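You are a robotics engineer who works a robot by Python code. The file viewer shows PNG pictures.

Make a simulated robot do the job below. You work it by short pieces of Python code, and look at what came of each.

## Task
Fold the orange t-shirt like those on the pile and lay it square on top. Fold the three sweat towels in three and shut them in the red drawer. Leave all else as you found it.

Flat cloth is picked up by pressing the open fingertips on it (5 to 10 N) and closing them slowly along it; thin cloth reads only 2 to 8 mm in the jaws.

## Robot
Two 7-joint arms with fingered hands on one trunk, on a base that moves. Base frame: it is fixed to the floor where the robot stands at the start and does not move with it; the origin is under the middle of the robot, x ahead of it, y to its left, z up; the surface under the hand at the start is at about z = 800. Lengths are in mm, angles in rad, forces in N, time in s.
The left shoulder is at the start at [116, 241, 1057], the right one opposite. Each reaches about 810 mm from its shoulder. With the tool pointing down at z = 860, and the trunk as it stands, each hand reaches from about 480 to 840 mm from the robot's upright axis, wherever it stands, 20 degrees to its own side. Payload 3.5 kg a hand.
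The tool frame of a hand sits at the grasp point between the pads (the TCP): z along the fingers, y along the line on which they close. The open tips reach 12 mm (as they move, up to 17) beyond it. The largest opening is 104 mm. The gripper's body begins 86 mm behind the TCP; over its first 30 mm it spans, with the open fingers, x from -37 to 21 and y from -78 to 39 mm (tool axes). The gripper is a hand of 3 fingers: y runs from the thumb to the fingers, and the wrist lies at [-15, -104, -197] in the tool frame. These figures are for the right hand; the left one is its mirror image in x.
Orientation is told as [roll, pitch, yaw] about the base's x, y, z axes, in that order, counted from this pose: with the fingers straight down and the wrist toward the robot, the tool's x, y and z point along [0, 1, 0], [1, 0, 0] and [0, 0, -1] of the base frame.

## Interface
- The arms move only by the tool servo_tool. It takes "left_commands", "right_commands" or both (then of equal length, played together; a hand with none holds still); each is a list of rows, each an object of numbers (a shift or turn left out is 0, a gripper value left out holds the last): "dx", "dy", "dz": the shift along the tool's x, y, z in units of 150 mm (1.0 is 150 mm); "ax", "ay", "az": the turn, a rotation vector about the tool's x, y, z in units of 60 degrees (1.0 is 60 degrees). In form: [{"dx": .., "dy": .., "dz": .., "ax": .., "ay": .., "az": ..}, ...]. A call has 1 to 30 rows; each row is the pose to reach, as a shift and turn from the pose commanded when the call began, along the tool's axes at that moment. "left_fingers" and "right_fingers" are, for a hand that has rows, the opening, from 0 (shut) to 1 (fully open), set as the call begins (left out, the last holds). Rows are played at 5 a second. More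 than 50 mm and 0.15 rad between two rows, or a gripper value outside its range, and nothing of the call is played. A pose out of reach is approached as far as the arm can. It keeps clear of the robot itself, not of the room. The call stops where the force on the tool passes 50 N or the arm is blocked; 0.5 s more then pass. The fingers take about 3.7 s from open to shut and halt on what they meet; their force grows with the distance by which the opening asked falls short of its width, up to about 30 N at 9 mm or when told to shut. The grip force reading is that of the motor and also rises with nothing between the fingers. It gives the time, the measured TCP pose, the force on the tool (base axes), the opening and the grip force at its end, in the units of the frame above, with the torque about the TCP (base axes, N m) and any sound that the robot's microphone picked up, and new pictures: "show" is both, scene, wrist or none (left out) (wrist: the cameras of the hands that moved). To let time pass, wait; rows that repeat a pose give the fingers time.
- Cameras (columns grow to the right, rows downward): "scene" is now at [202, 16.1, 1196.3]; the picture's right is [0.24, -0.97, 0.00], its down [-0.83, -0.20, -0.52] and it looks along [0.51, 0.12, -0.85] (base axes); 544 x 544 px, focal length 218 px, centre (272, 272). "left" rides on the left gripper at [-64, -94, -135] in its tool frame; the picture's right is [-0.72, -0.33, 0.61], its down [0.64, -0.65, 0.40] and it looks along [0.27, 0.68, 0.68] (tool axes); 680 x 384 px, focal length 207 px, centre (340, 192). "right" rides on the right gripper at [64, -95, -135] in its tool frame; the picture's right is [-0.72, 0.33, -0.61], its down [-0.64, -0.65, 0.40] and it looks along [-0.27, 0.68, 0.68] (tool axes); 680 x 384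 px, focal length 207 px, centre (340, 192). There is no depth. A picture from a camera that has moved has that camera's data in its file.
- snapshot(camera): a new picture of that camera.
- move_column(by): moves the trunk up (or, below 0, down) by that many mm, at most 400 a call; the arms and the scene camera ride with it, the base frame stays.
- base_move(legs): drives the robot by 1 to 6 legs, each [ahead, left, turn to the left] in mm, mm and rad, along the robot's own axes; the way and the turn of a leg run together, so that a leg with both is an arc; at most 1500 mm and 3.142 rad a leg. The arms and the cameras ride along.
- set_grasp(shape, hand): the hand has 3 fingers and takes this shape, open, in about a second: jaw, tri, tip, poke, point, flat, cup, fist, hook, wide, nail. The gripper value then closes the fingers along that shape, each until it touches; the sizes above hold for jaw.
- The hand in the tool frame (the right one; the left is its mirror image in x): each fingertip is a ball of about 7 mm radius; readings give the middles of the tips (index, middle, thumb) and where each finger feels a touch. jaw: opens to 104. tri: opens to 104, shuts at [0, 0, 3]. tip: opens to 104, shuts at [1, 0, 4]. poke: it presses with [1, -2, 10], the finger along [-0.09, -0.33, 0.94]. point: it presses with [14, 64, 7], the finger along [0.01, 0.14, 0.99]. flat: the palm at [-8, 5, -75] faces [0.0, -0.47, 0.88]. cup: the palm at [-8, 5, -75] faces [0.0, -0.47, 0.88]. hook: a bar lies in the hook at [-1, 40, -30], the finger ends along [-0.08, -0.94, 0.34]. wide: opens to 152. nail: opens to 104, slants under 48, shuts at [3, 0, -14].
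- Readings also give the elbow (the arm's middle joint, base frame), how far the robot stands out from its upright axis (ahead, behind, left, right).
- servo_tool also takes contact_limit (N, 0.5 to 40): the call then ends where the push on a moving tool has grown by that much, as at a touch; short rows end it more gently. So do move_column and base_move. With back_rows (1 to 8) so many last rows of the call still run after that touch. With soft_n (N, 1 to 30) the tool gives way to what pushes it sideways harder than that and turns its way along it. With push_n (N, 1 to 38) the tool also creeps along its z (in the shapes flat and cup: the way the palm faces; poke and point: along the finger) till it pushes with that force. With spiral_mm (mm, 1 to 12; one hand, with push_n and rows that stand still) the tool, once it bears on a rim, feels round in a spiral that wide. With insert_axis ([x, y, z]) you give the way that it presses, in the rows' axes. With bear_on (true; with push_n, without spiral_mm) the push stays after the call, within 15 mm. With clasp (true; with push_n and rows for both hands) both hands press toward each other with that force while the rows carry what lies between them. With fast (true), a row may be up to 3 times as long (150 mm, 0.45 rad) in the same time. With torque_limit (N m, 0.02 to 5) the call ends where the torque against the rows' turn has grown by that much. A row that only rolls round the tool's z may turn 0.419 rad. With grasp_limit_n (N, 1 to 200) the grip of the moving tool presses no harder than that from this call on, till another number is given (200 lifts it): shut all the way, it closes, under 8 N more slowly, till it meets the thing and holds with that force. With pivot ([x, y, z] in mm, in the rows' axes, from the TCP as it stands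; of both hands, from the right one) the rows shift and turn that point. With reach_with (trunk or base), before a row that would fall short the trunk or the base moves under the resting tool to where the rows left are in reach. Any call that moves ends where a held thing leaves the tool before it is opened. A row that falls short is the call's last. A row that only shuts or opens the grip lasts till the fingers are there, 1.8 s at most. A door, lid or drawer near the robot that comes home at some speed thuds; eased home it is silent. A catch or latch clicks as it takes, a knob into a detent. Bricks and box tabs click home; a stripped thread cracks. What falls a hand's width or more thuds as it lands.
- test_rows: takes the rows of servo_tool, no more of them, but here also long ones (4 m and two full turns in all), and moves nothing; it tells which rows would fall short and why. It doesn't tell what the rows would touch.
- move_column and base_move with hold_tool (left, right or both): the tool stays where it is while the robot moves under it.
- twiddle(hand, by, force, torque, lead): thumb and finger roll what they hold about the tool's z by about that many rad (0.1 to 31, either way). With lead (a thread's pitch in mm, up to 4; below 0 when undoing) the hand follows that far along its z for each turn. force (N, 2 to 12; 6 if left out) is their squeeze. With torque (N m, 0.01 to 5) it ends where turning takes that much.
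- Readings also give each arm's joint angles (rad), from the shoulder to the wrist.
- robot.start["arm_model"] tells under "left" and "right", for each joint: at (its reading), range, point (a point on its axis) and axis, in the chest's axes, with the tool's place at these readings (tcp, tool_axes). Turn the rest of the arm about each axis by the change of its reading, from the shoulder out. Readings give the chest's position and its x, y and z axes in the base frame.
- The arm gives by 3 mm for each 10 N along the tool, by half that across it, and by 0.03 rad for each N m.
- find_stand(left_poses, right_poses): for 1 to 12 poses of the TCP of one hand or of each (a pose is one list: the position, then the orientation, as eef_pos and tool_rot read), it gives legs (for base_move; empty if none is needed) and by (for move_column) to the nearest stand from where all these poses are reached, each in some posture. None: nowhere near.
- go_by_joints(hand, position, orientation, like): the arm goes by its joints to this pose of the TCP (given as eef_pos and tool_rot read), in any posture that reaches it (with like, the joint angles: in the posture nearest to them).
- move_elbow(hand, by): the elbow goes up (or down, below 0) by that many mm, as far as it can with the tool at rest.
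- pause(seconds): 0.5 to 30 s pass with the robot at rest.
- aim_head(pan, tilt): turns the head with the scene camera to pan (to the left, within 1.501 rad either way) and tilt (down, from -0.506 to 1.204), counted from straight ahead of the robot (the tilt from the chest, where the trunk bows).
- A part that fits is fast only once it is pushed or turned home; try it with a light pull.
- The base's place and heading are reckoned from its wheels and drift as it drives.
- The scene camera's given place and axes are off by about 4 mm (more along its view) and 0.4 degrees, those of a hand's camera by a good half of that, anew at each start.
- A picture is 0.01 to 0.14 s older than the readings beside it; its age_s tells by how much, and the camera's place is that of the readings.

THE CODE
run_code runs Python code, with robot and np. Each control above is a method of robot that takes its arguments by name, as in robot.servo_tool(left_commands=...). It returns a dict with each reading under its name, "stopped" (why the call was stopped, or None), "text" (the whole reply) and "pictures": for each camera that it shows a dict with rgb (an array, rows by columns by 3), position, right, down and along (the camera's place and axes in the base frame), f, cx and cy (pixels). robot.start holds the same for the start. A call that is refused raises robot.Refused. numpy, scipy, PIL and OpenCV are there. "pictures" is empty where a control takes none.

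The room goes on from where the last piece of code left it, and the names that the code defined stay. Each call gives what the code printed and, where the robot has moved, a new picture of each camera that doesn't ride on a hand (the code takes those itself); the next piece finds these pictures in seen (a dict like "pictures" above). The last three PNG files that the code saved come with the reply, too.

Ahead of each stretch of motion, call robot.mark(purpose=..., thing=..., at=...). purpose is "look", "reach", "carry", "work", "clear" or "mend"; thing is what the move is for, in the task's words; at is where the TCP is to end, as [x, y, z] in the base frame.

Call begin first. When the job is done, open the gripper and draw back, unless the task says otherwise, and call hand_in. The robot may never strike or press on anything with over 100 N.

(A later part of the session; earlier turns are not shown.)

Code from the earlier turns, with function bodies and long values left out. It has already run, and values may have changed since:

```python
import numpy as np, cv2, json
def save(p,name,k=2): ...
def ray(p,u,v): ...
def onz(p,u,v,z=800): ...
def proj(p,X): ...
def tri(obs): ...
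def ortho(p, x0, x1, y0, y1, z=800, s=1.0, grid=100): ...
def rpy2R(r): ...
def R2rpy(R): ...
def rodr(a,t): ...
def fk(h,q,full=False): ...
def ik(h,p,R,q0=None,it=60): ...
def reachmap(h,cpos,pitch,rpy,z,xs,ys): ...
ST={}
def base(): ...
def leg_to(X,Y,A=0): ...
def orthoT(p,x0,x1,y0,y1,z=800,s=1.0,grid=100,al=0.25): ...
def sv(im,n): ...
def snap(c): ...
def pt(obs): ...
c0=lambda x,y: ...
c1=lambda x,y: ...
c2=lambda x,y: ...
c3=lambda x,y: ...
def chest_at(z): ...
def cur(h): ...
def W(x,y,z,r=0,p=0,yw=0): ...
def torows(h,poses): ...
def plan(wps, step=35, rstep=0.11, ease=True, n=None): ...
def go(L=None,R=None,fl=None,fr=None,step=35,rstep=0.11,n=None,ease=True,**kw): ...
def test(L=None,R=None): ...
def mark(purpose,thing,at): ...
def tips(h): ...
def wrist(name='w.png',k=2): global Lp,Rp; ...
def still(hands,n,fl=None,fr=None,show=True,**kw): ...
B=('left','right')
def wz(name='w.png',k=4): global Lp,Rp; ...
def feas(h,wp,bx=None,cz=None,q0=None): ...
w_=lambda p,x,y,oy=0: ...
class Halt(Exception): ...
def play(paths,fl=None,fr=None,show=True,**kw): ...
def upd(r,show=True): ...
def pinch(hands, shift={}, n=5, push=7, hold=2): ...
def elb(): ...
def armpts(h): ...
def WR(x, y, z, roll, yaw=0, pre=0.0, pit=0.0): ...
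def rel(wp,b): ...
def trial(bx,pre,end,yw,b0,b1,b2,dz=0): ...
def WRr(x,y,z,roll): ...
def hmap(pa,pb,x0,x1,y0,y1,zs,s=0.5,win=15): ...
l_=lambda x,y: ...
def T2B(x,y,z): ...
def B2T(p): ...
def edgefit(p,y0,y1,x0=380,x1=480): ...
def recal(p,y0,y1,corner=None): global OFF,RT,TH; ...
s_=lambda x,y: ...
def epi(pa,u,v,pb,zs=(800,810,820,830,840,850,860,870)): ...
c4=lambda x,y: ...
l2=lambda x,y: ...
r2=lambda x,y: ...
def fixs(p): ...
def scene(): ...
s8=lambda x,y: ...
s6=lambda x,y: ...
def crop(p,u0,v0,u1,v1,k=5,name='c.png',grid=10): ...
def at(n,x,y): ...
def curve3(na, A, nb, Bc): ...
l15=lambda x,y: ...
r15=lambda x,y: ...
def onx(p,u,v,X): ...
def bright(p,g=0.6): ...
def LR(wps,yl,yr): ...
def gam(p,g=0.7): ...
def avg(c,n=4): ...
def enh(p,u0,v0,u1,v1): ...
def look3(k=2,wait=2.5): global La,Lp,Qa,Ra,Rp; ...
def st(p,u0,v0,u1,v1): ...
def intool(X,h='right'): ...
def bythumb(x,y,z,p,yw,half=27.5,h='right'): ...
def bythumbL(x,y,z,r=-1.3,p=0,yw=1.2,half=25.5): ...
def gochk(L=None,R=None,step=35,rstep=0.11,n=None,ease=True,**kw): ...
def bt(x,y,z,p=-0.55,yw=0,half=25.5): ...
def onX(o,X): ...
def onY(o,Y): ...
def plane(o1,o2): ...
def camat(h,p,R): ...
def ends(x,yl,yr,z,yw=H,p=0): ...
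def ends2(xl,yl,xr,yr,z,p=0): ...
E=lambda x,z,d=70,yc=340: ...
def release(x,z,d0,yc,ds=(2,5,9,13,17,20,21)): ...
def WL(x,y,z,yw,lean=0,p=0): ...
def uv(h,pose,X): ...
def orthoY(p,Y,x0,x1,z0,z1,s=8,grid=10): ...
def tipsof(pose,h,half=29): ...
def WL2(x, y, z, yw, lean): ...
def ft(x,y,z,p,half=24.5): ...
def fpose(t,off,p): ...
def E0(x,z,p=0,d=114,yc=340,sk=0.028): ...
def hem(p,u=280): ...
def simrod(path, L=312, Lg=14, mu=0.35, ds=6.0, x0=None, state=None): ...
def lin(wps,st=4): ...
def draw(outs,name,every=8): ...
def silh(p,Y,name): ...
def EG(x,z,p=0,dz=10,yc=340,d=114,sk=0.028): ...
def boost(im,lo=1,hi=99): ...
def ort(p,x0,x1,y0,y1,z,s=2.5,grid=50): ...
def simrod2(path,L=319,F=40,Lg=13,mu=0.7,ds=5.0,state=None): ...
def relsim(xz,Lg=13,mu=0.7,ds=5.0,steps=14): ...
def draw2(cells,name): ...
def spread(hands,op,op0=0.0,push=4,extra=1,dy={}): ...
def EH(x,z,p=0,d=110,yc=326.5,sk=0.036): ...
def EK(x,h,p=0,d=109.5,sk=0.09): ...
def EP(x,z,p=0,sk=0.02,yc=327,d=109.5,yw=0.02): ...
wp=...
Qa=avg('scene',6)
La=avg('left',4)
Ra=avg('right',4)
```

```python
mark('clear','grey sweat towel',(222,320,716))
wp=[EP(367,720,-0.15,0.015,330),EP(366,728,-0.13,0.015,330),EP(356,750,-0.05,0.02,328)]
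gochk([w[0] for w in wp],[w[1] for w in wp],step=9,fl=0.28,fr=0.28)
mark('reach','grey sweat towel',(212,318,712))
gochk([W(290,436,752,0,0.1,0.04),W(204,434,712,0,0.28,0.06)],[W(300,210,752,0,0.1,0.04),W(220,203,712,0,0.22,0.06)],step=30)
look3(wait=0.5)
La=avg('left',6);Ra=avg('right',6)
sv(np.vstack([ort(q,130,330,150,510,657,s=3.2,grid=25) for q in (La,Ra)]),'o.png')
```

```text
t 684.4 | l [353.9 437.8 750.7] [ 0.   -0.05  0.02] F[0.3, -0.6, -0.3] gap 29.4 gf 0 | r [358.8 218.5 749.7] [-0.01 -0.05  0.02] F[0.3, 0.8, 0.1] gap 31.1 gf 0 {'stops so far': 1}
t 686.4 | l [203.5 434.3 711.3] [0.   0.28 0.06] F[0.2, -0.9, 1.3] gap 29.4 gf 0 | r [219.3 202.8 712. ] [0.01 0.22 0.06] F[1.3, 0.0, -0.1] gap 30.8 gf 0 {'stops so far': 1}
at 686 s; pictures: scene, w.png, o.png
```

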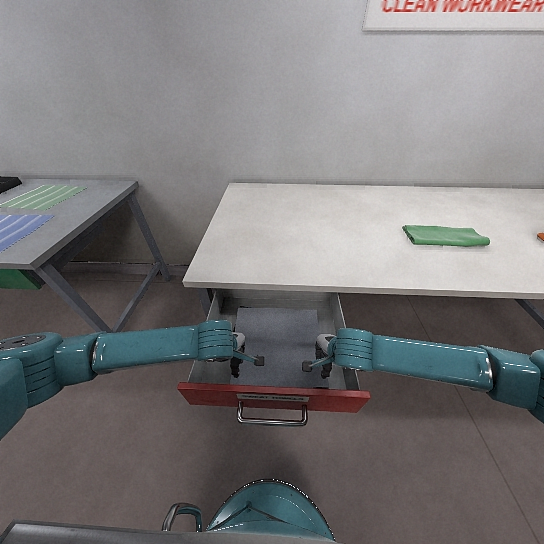

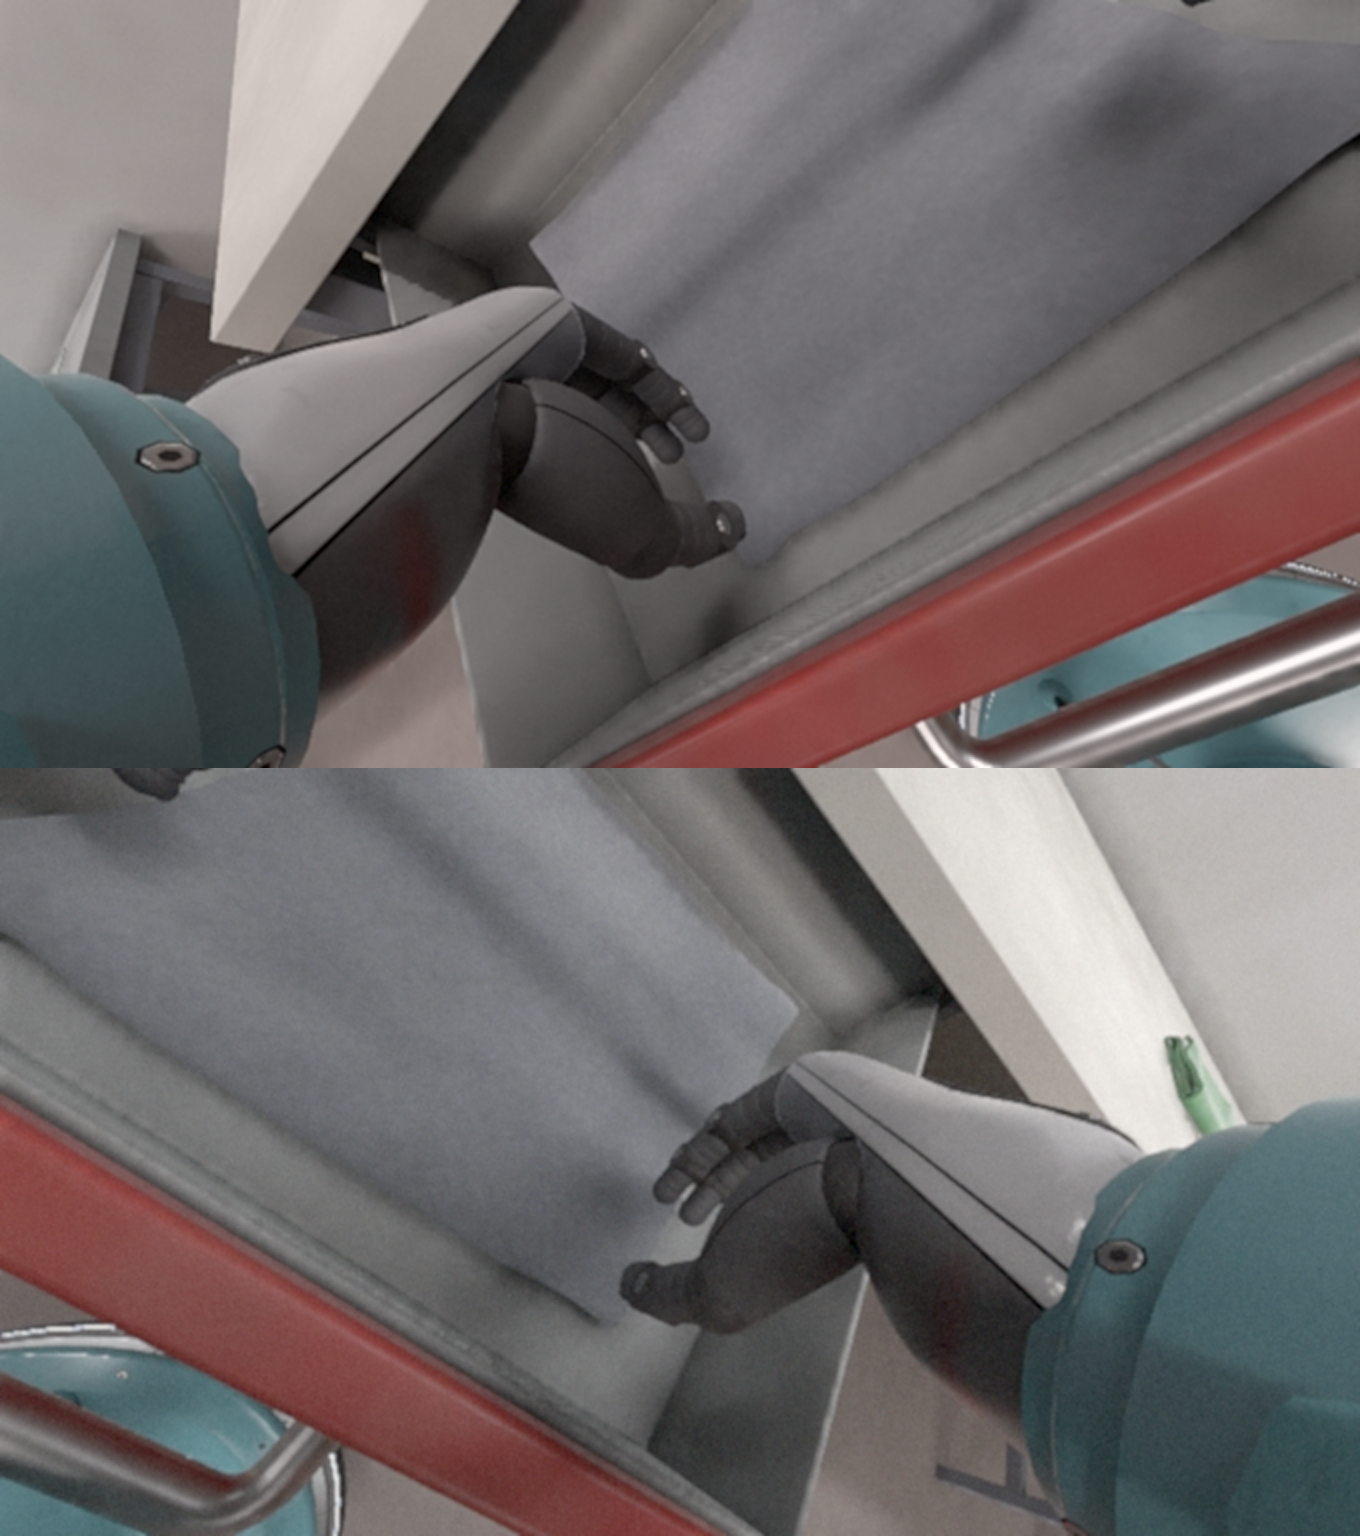

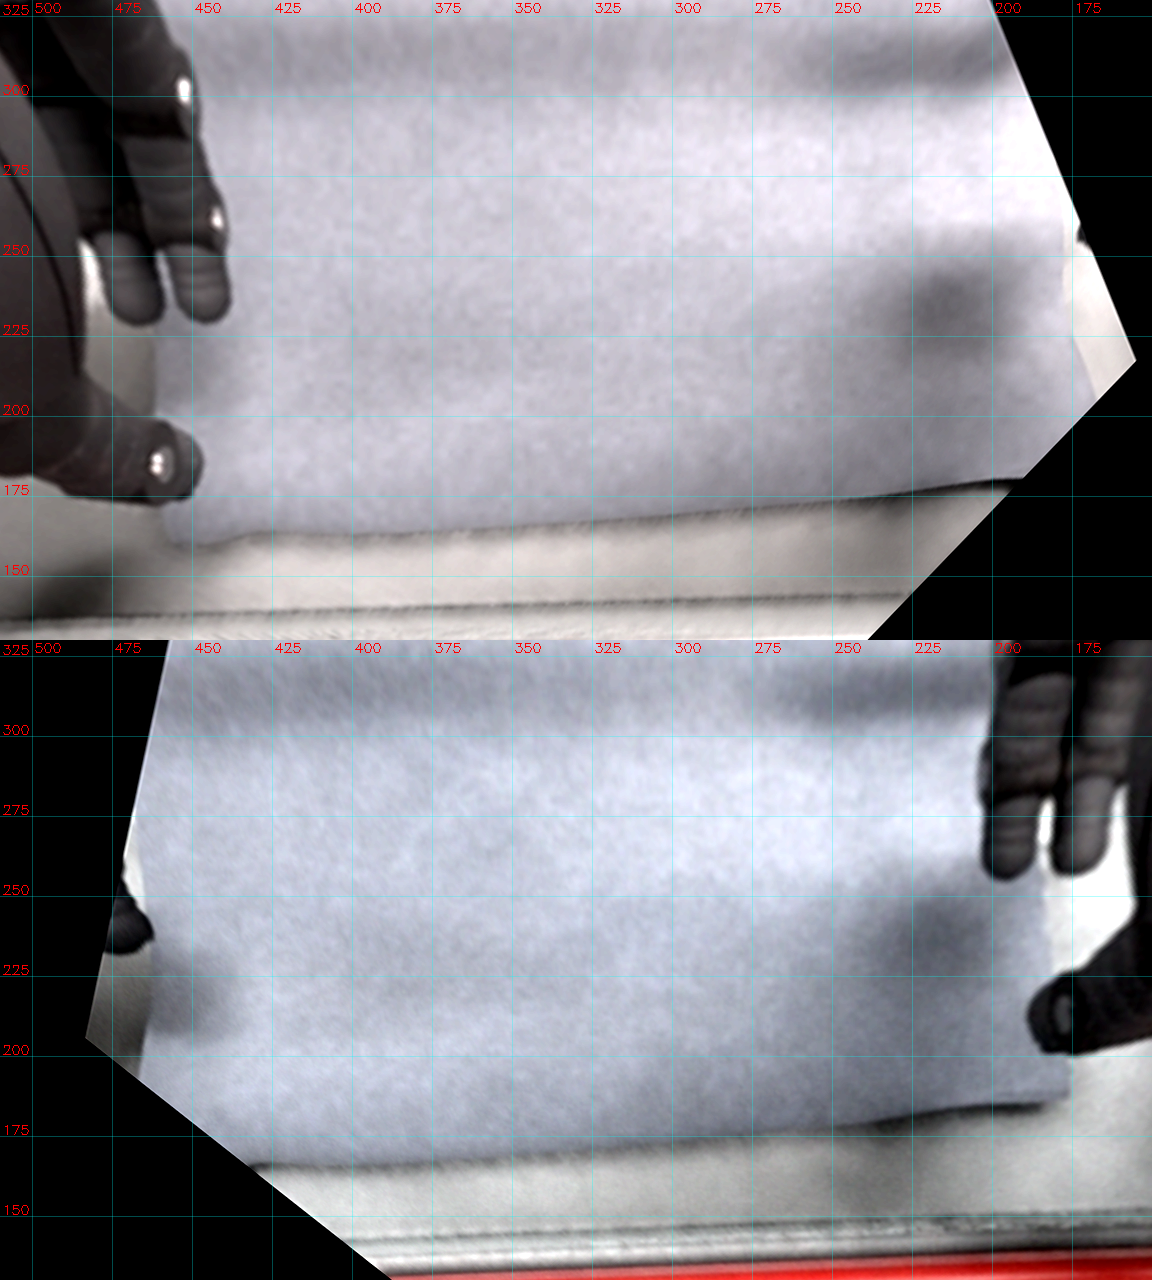

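```python
mark('reach','grey sweat towel',(217,321,668))
gochk([W(191,437,690,0,0.26,0.06),W(190,437,677,0,0.25,0.06)],[W(213,204,690,0,0.2,0.06),W(212,204,675.5,0,0.18,0.06)],step=10)
still(B,5,push_n=4)
print(tips('left').round(0),tips('right').round(0))
pl,pr=cur('left')[0],cur('right')[0]
P={'left':[],'right':[]}
for f,g in ((0.15,0),(0.4,0.1),(0.65,0.3),(0.87,0.55),(1,0.8),(1,1),(1,1)):
    P['left'].append(W(pl[0]+23*f,437+1*f,pl[2]-5.6*g,0,0.25*(1-g),0.06-0.02*g))
    P['right'].append(W(pr[0]+11*f,204,pr[2]-4*g,0,0.18*(1-g),0.06-0.02*g))
play(P,push_n=4)
print(tips('left').round(0),tips('right').round(0))
look3(wait=0.3)
La=avg('left',6);Ra=avg('right',6)
sv(np.vstack([ort(q,130,330,150,510,657,s=3.2,grid=25) for q in (La,Ra)]),'o.png')
```

```text
t 688.1 | l [190.3 436.5 677.9] [-0.01  0.25  0.06] F[0.0, -0.4, 1.6] gap 29.4 gf 0 | r [212.1 204.  675.4] [-0.    0.19  0.06] F[1.3, 0.1, 0.2] gap 30.8 gf 0 {'stops so far': 1}
t 689.5 | l [189.7 436.2 674.7] [-0.01  0.25  0.06] F[0.0, -0.7, 2.0] gap 29.2 gf 0 | r [212.2 204.2 672.2] [-0.    0.18  0.06] F[1.2, -0.8, 4.9] gap 28.3 gf 0 {'stops so far': 1}
[[210. 432. 665.]
 [210. 449. 666.]
 [166. 435. 678.]] [[231. 212. 665.]
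 [233. 195. 665.]
 [189. 203. 673.]]
t 691.5 | l [212.5 438.3 669.3] [0.01 0.   0.04] F[-0.4, 0.3, 3.2] gap 29.0 gf 0 | r [222.5 204.2 668.2] [0.   0.   0.04] F[0.5, 0.9, 2.3] gap 29.0 gf 4 {'stops so far': 1}
[[235. 433. 665.]
 [234. 451. 666.]
 [189. 437. 666.]] [[239. 211. 665.]
 [244. 194. 666.]
 [207. 204. 667.]]
at 691 s; pictures: scene, w.png, o.png
```

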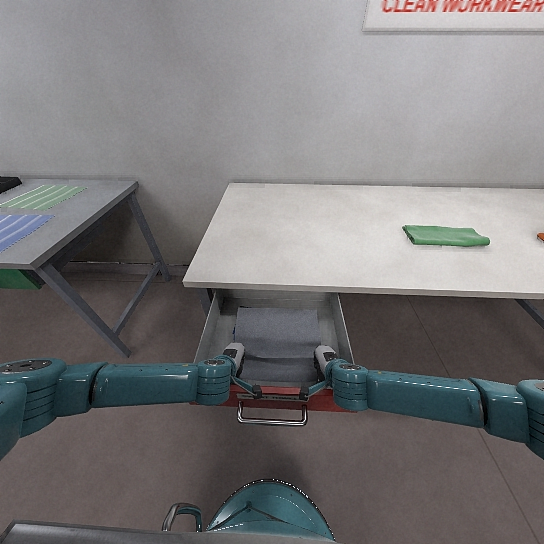

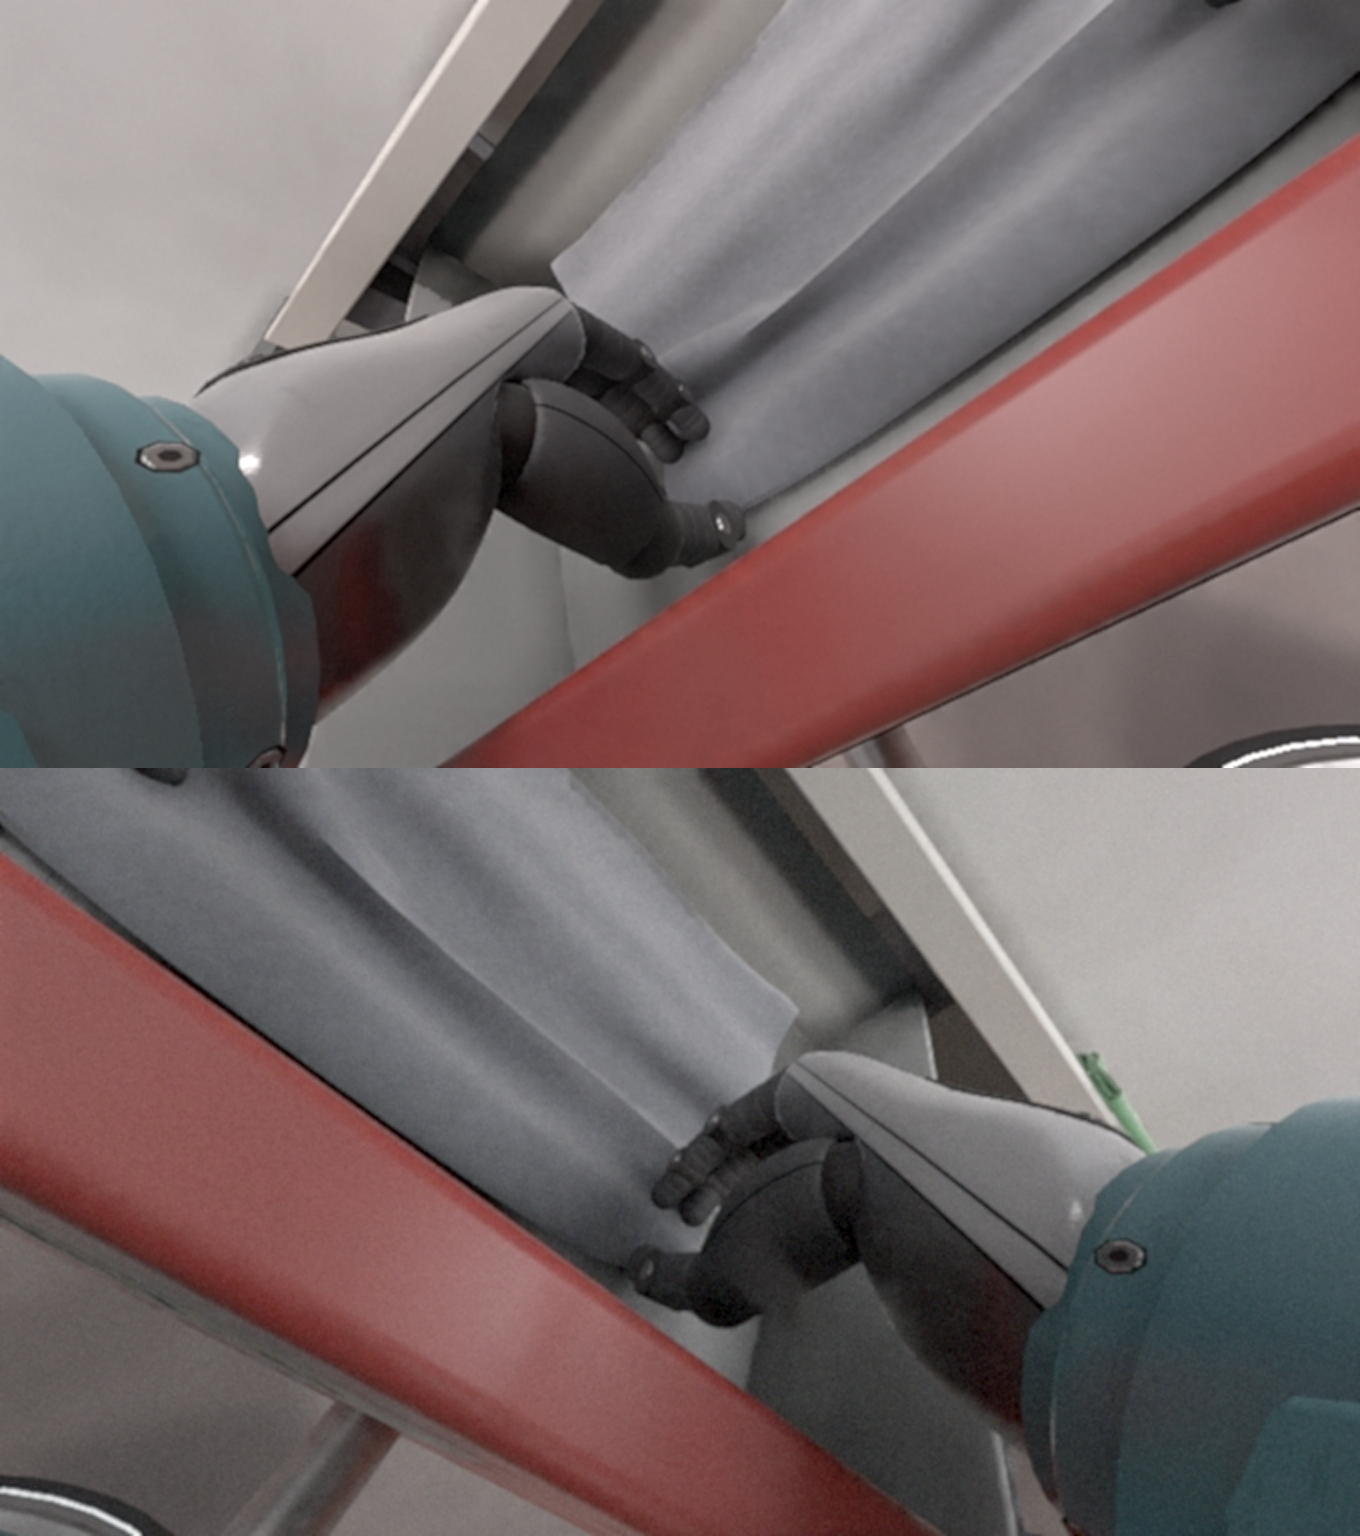

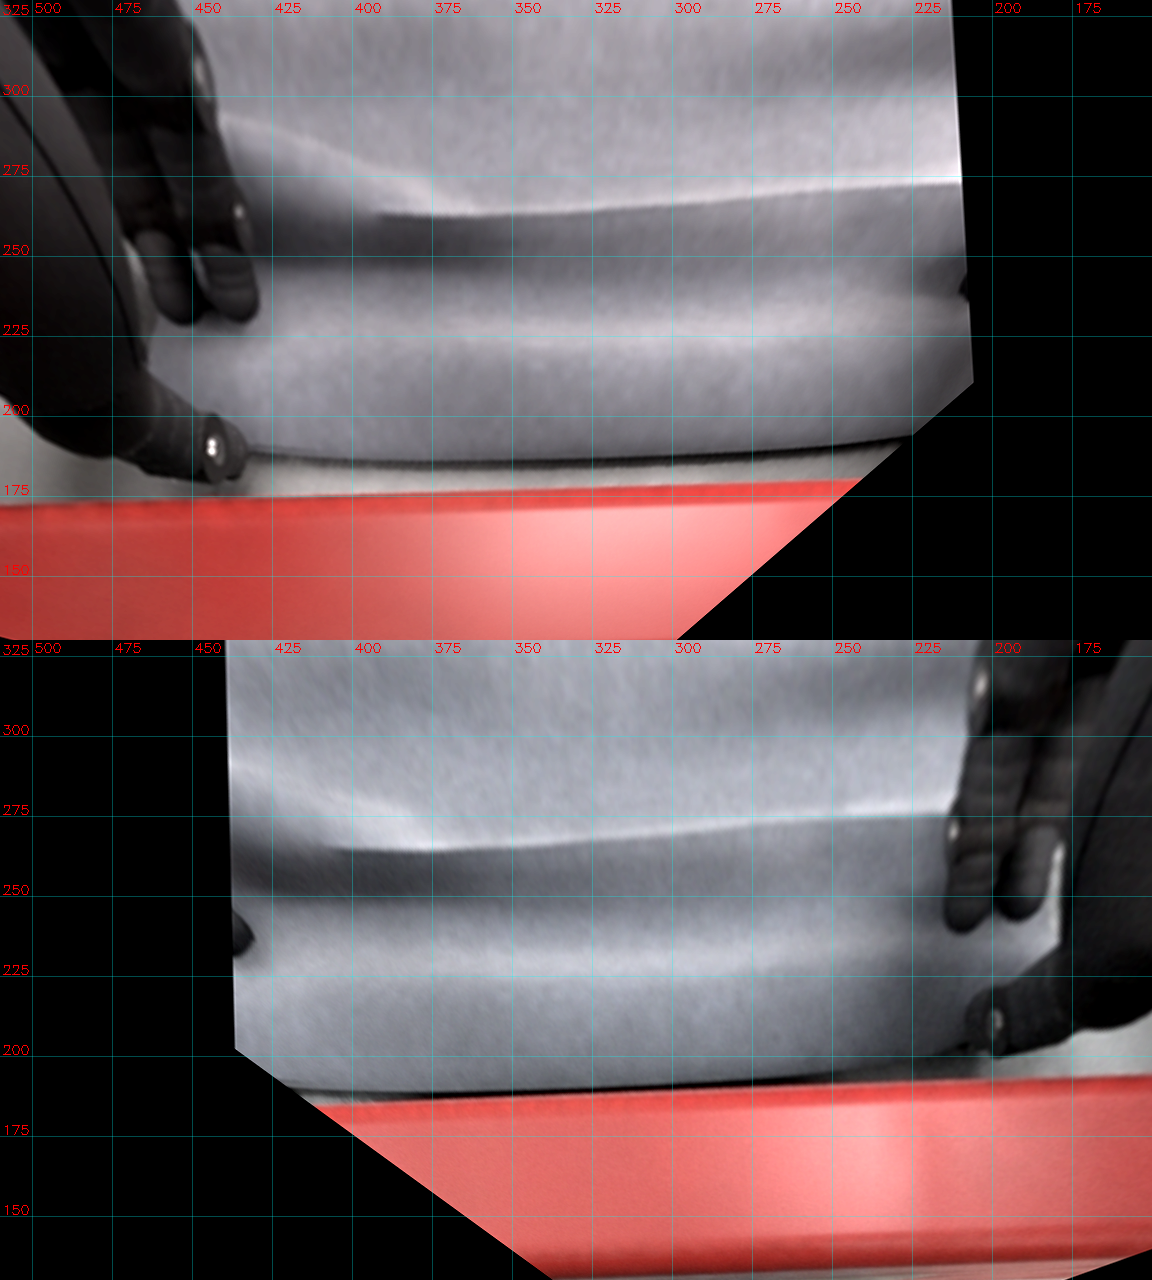

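```python
still(B,4,push_n=7)
pinch(B,{},n=5,push=7,hold=2)
still(B,2)
print(tips('left').round(0),tips('right').round(0))
pl,pr=cur('left')[0],cur('right')[0]
mark('mend','grey sweat towel',(250,321,725))
gochk([W(pl[0]+6,pl[1]-1,686,0,0.03,0.04),W(pl[0]+30,pl[1]-1.5,725,0,0.05,0.04)],[W(pr[0]+6,pr[1]+1,686,0,0.03,0.04),W(pr[0]+30,pr[1]+1.5,725,0,0.05,0.04)],step=12)
look3(wait=0.3)
```

```text
t 692.6 | l [213.1 438.2 668.6] [ 0.   -0.    0.04] F[0.8, 0.8, 6.6] gap 28.3 gf 0 | r [222.7 204.4 668.3] [ 0.01 -0.    0.04] F[0.8, -0.4, 7.1] gap 24.2 gf 1 {'stops so far': 1}
t 696.3 | l [212.4 437.9 669.3] [0.   0.   0.04] F[0.1, -0.8, 7.6] gap 0.0 gf 30 | r [222.7 204.2 668.9] [ 0.01 -0.    0.04] F[-0.6, -0.6, 7.2] gap 4.8 gf 30 {'stops so far': 1}
t 696.8 | l [212.5 437.7 669.2] [0.   0.   0.04] F[-0.1, -1.2, 7.3] gap 0.0 gf 30 | r [222.7 204.1 668.9] [ 0.01 -0.    0.04] F[-0.5, -0.4, 7.1] gap 4.8 gf 30 {'stops so far': 1}
[[214. 432. 664.]
 [211. 449. 667.]
 [199. 437. 666.]] [[232. 212. 666.]
 [226. 194. 667.]
 [218. 209. 668.]]
t 699.1 | l [241.7 436.6 721.4] [0.   0.05 0.04] F[0.3, -0.3, 0.0] gap 0.0 gf 30 | r [252.6 205.7 722.4] [-0.    0.05  0.04] F[0.3, 0.3, -1.0] gap 4.6 gf 30 {'stops so far': 1}
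at 700 s; pictures: scene, w.png
```

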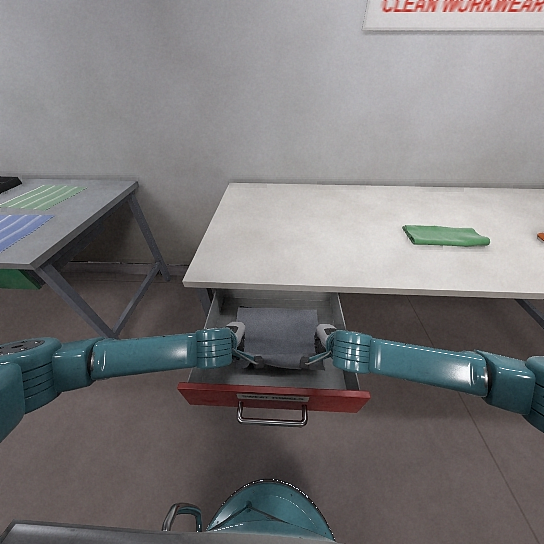

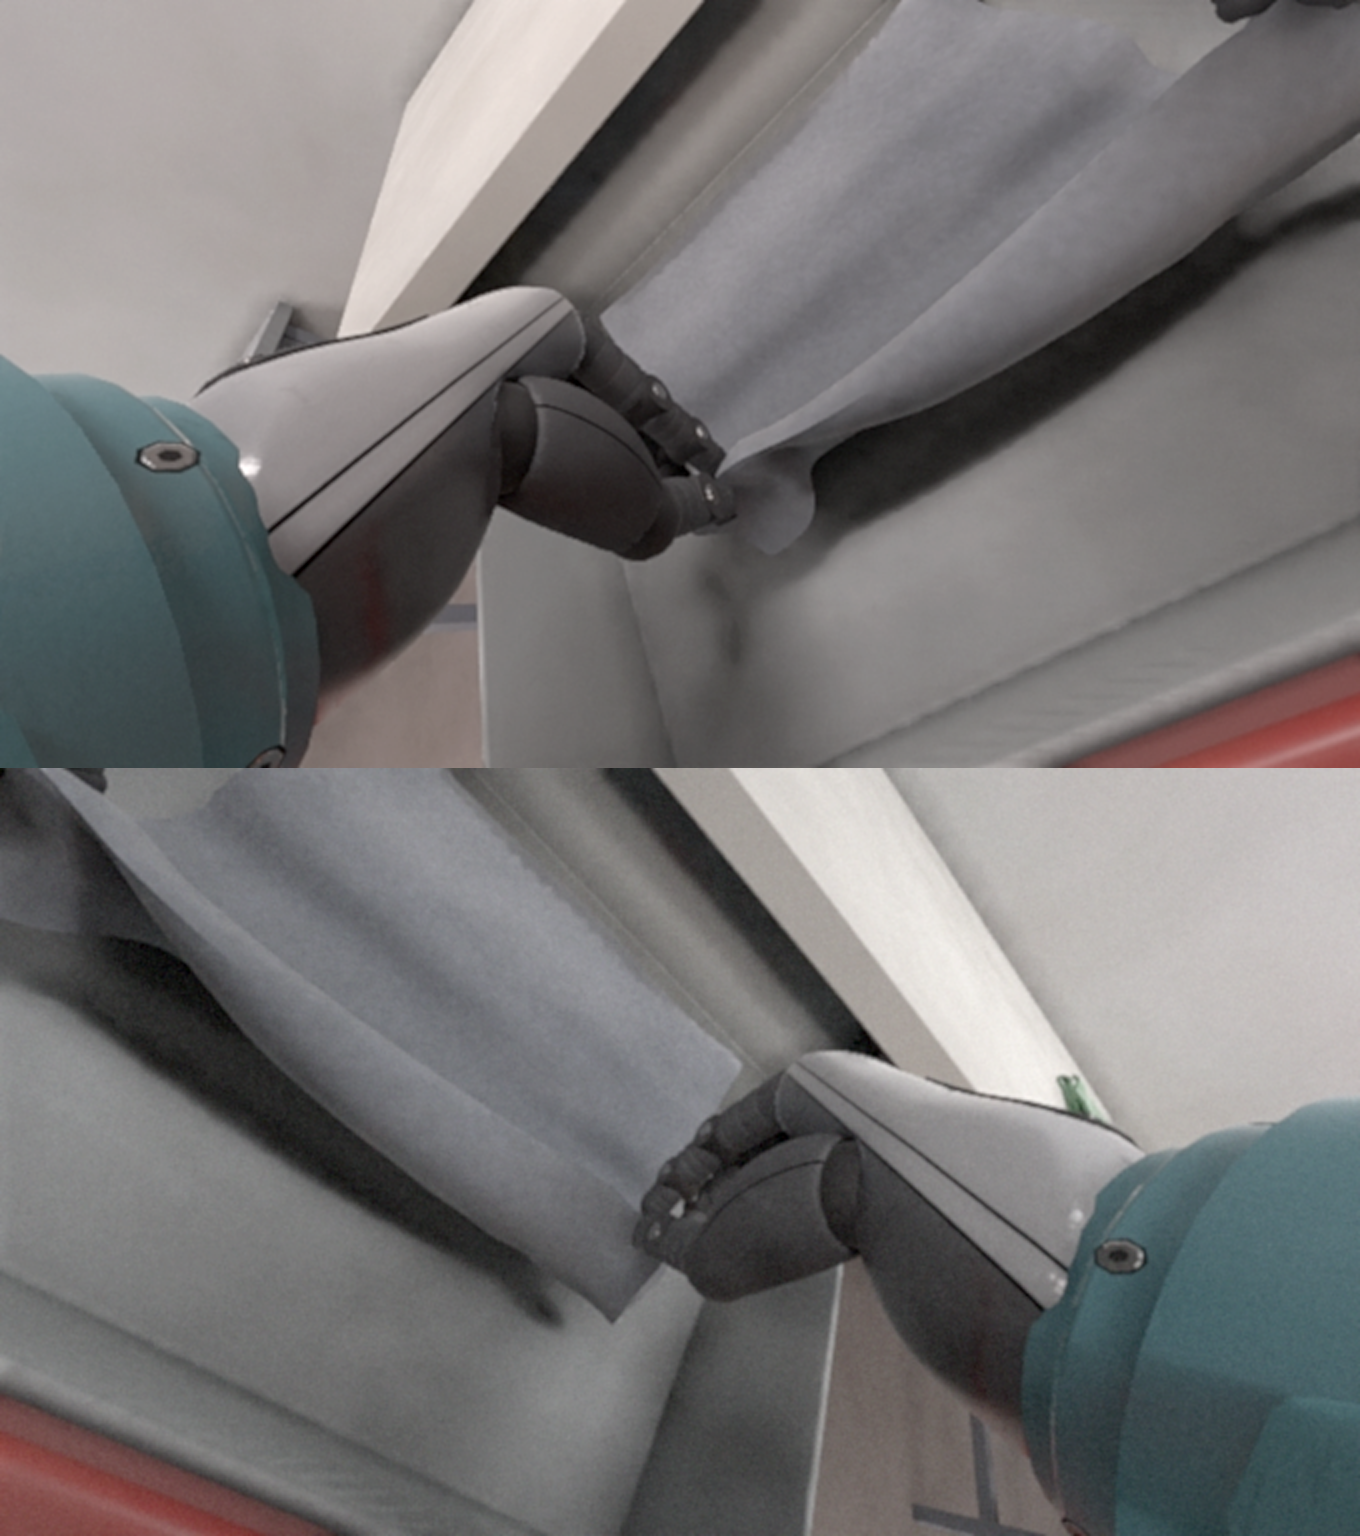

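```python
La=avg('left',8);Ra=avg('right',8);Qa=avg('scene',8)
crop(st(La,360,190,470,290),335,180,475,300,k=8,name='c0.png')
crop(st(Ra,220,180,330,290),215,170,355,295,k=8,name='c1.png')
crop(st(Ra,0,0,140,140),0,0,160,150,k=7,name='c2.png')
for Y in (176,182): print('R corner',onY((Ra,306,277),Y))
for Y in (455,462): print('L corner',onY((La,385,277.5),Y))
```

```text
R corner [236.  176.  646.6]
R corner [231.1 182.  660.9]
L corner [217.4 455.  641.7]
L corner [222.3 462.  623.8]
at 703 s; pictures: c0.png, c1.png, c2.png
```

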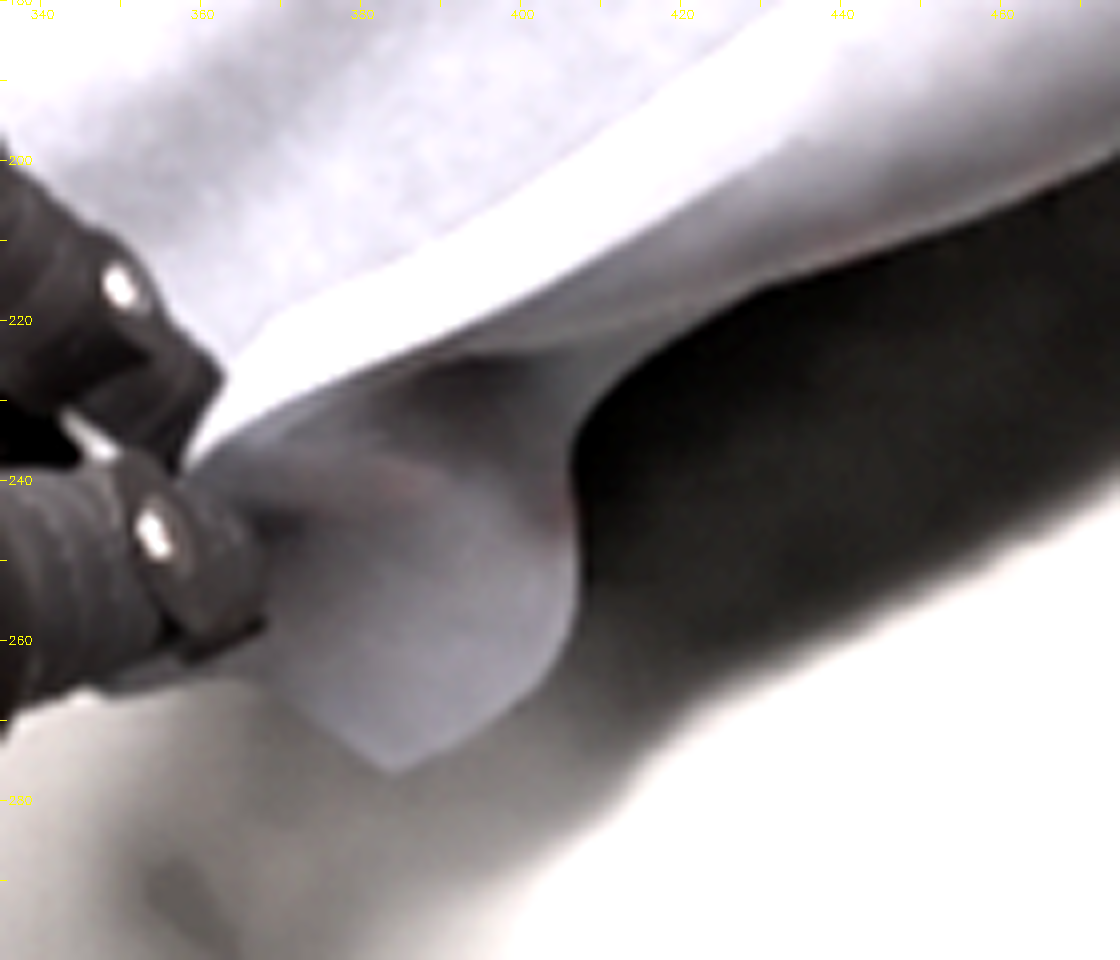

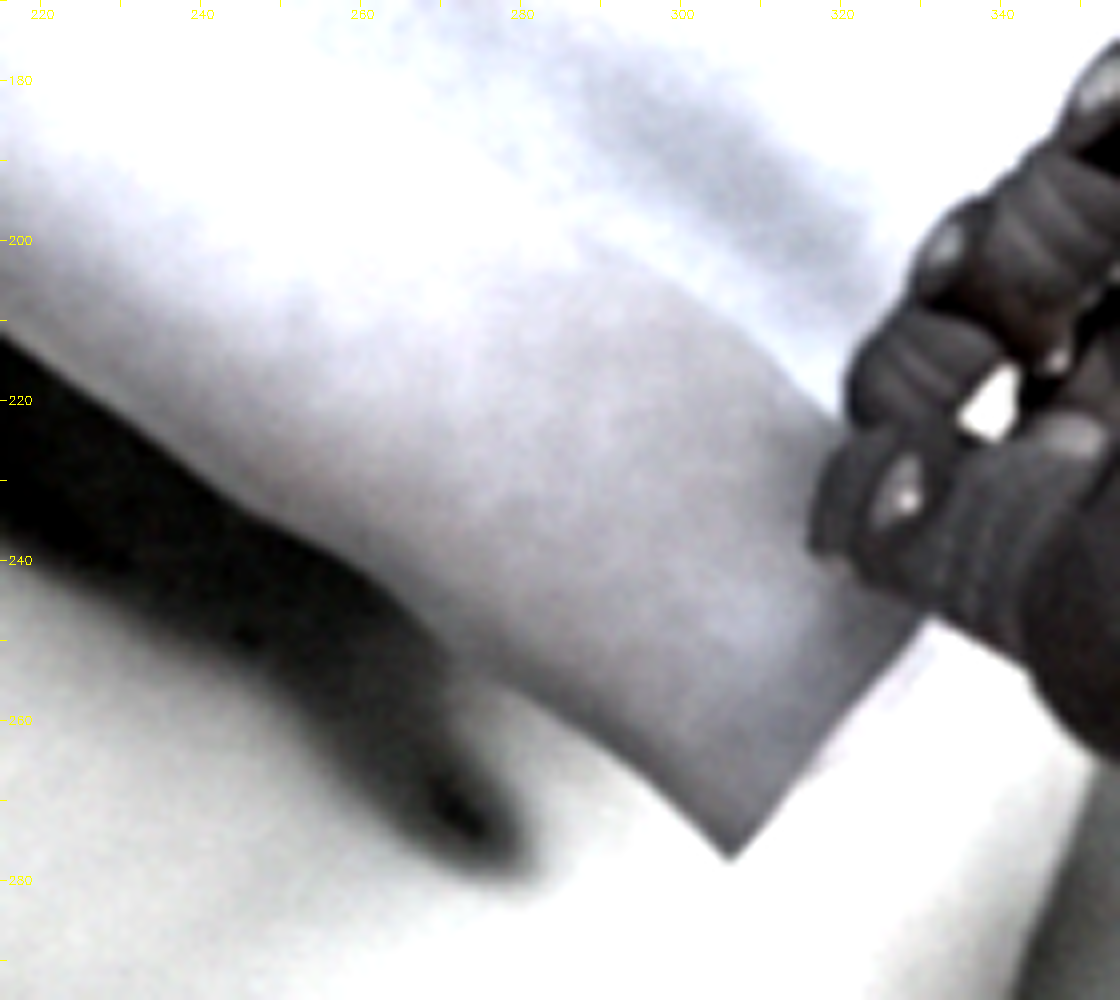

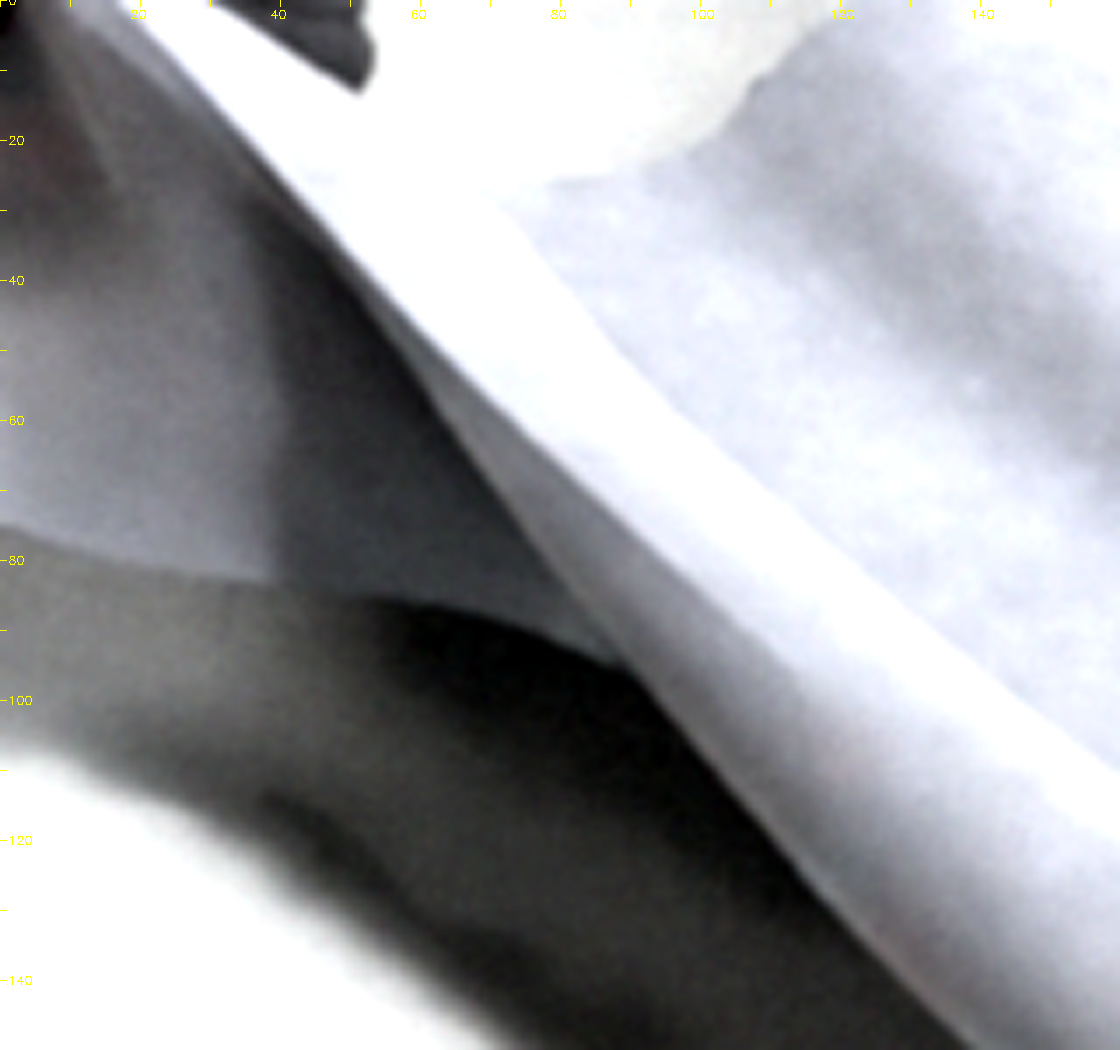

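```python
Qa=avg('scene',16)
crop(st(Qa,235,335,320,380),215,330,340,390,k=11,name='c2.png')
for z in (710,700,690,680,670,660):
    a=B2T(onz(Ra,306,277,z));b=B2T(onz(La,385,277.5,z))
    print(z,a.round(0),round(np.linalg.norm(a-cur('right')[0])),proj(Qa,T2B(*a)).round(1),'|',b.round(0),round(np.linalg.norm(b-cur('left')[0])),proj(Qa,T2B(*b)).round(1))
print(pt([(La,407,252),(Ra,40,83)]),pt([(La,407,262),(Ra,30,82)]),pt([(La,415,225),(Ra,75,90)]))
```

```text
710 [215. 203. 710.] 40 [322.6 368.6] | [199. 428. 710.] 45 [240.  368.3]
700 [218. 198. 700.] 42 [323.4 369. ] | [201. 432. 700.] 46 [239.1 368.8]
690 [221. 194. 690.] 47 [324.2 369.4] | [204. 436. 690.] 49 [238.3 369.2]
680 [225. 190. 680.] 53 [325.  369.9] | [207. 440. 680.] 54 [237.5 369.6]
670 [228. 186. 670.] 61 [325.8 370.2] | [210. 444. 670.] 61 [236.7 370. ]
660 [231. 182. 660.] 70 [326.6 370.6] | [212. 448. 660.] 69 [235.9 370.5]
(array([217. , 410.8, 682.7]), [array([-1.8, -2.6]), array([-4.6,  2.1])]) (array([213.4, 416.4, 677.9]), [array([-3. , -4.7]), array([-8.8,  3.3])]) (array([223.6, 390. , 698.3]), [array([-0., -0.]), array([-0.,  0.])])
at 703 s; pictures: c2.png
```

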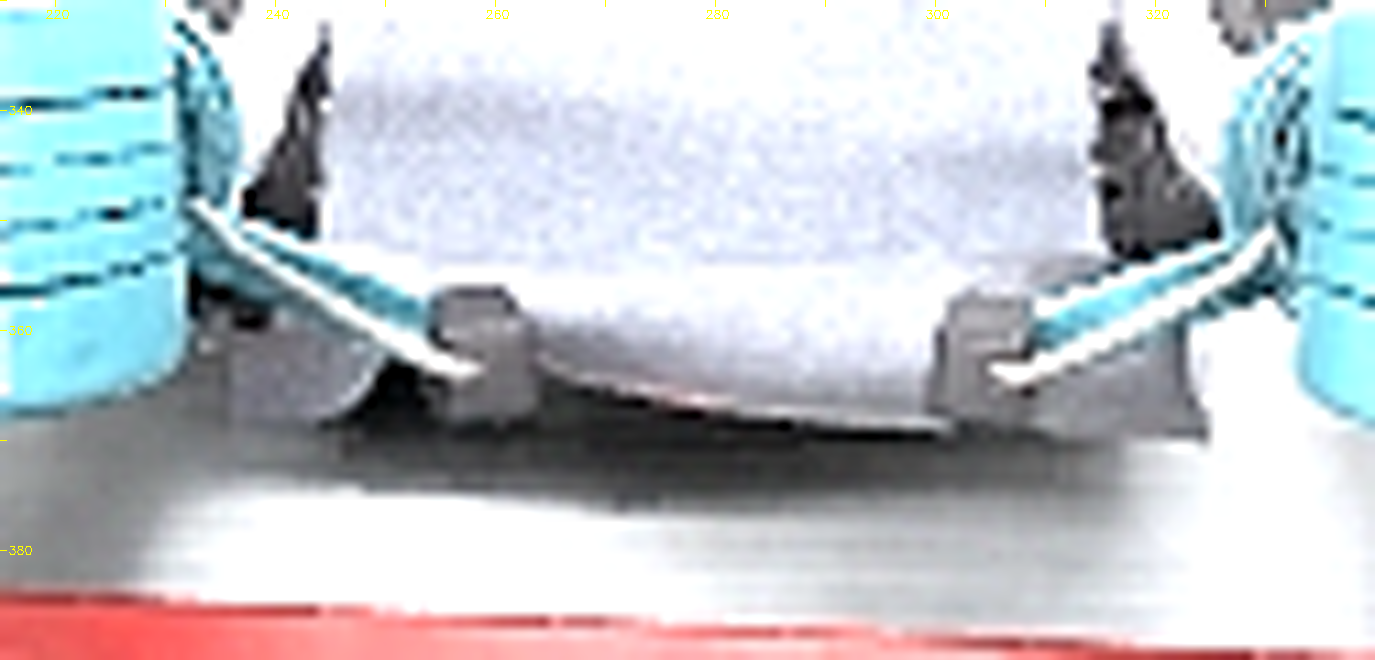

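```python
def EQ(x,z,p=0,sk=0.04,yc=321,d=115.4,yw=0.04,dz=0):
    return W(x-d*sk,yc+d,z+dz/2,0,p,yw),W(x+d*sk,yc-d,z-dz/2,0,p,yw)
wp=[EQ(300,780,0.05,yc=324),EQ(370,860,0.0,yc=328),EQ(392,930,0,yc=330),EQ(385,1000,0,yc=330),EQ(350,1075,0,yc=330,sk=0.03,yw=0.03)]
mark('mend','grey sweat towel',(350,330,1075))
gochk([w[0] for w in wp],[w[1] for w in wp],step=22)
upd(robot.pause(seconds=1.5),False)
look3(wait=0.3)
Qa=avg('scene',8)
crop(st(Qa,225,240,330,340),190,200,360,380,k=7,name='c2.png')
```

```text
t 707.7 | l [ 345.5  447.2 1075.3] [-0.01 -0.    0.03] F[0.6, -1.1, 0.0] gap 0.0 gf 30 | r [ 353.   214.8 1074.3] [0.   0.01 0.03] F[0.8, 0.5, -0.7] gap 4.6 gf 30 {'stops so far': 1}
at 710 s; pictures: scene, w.png, c2.png
```

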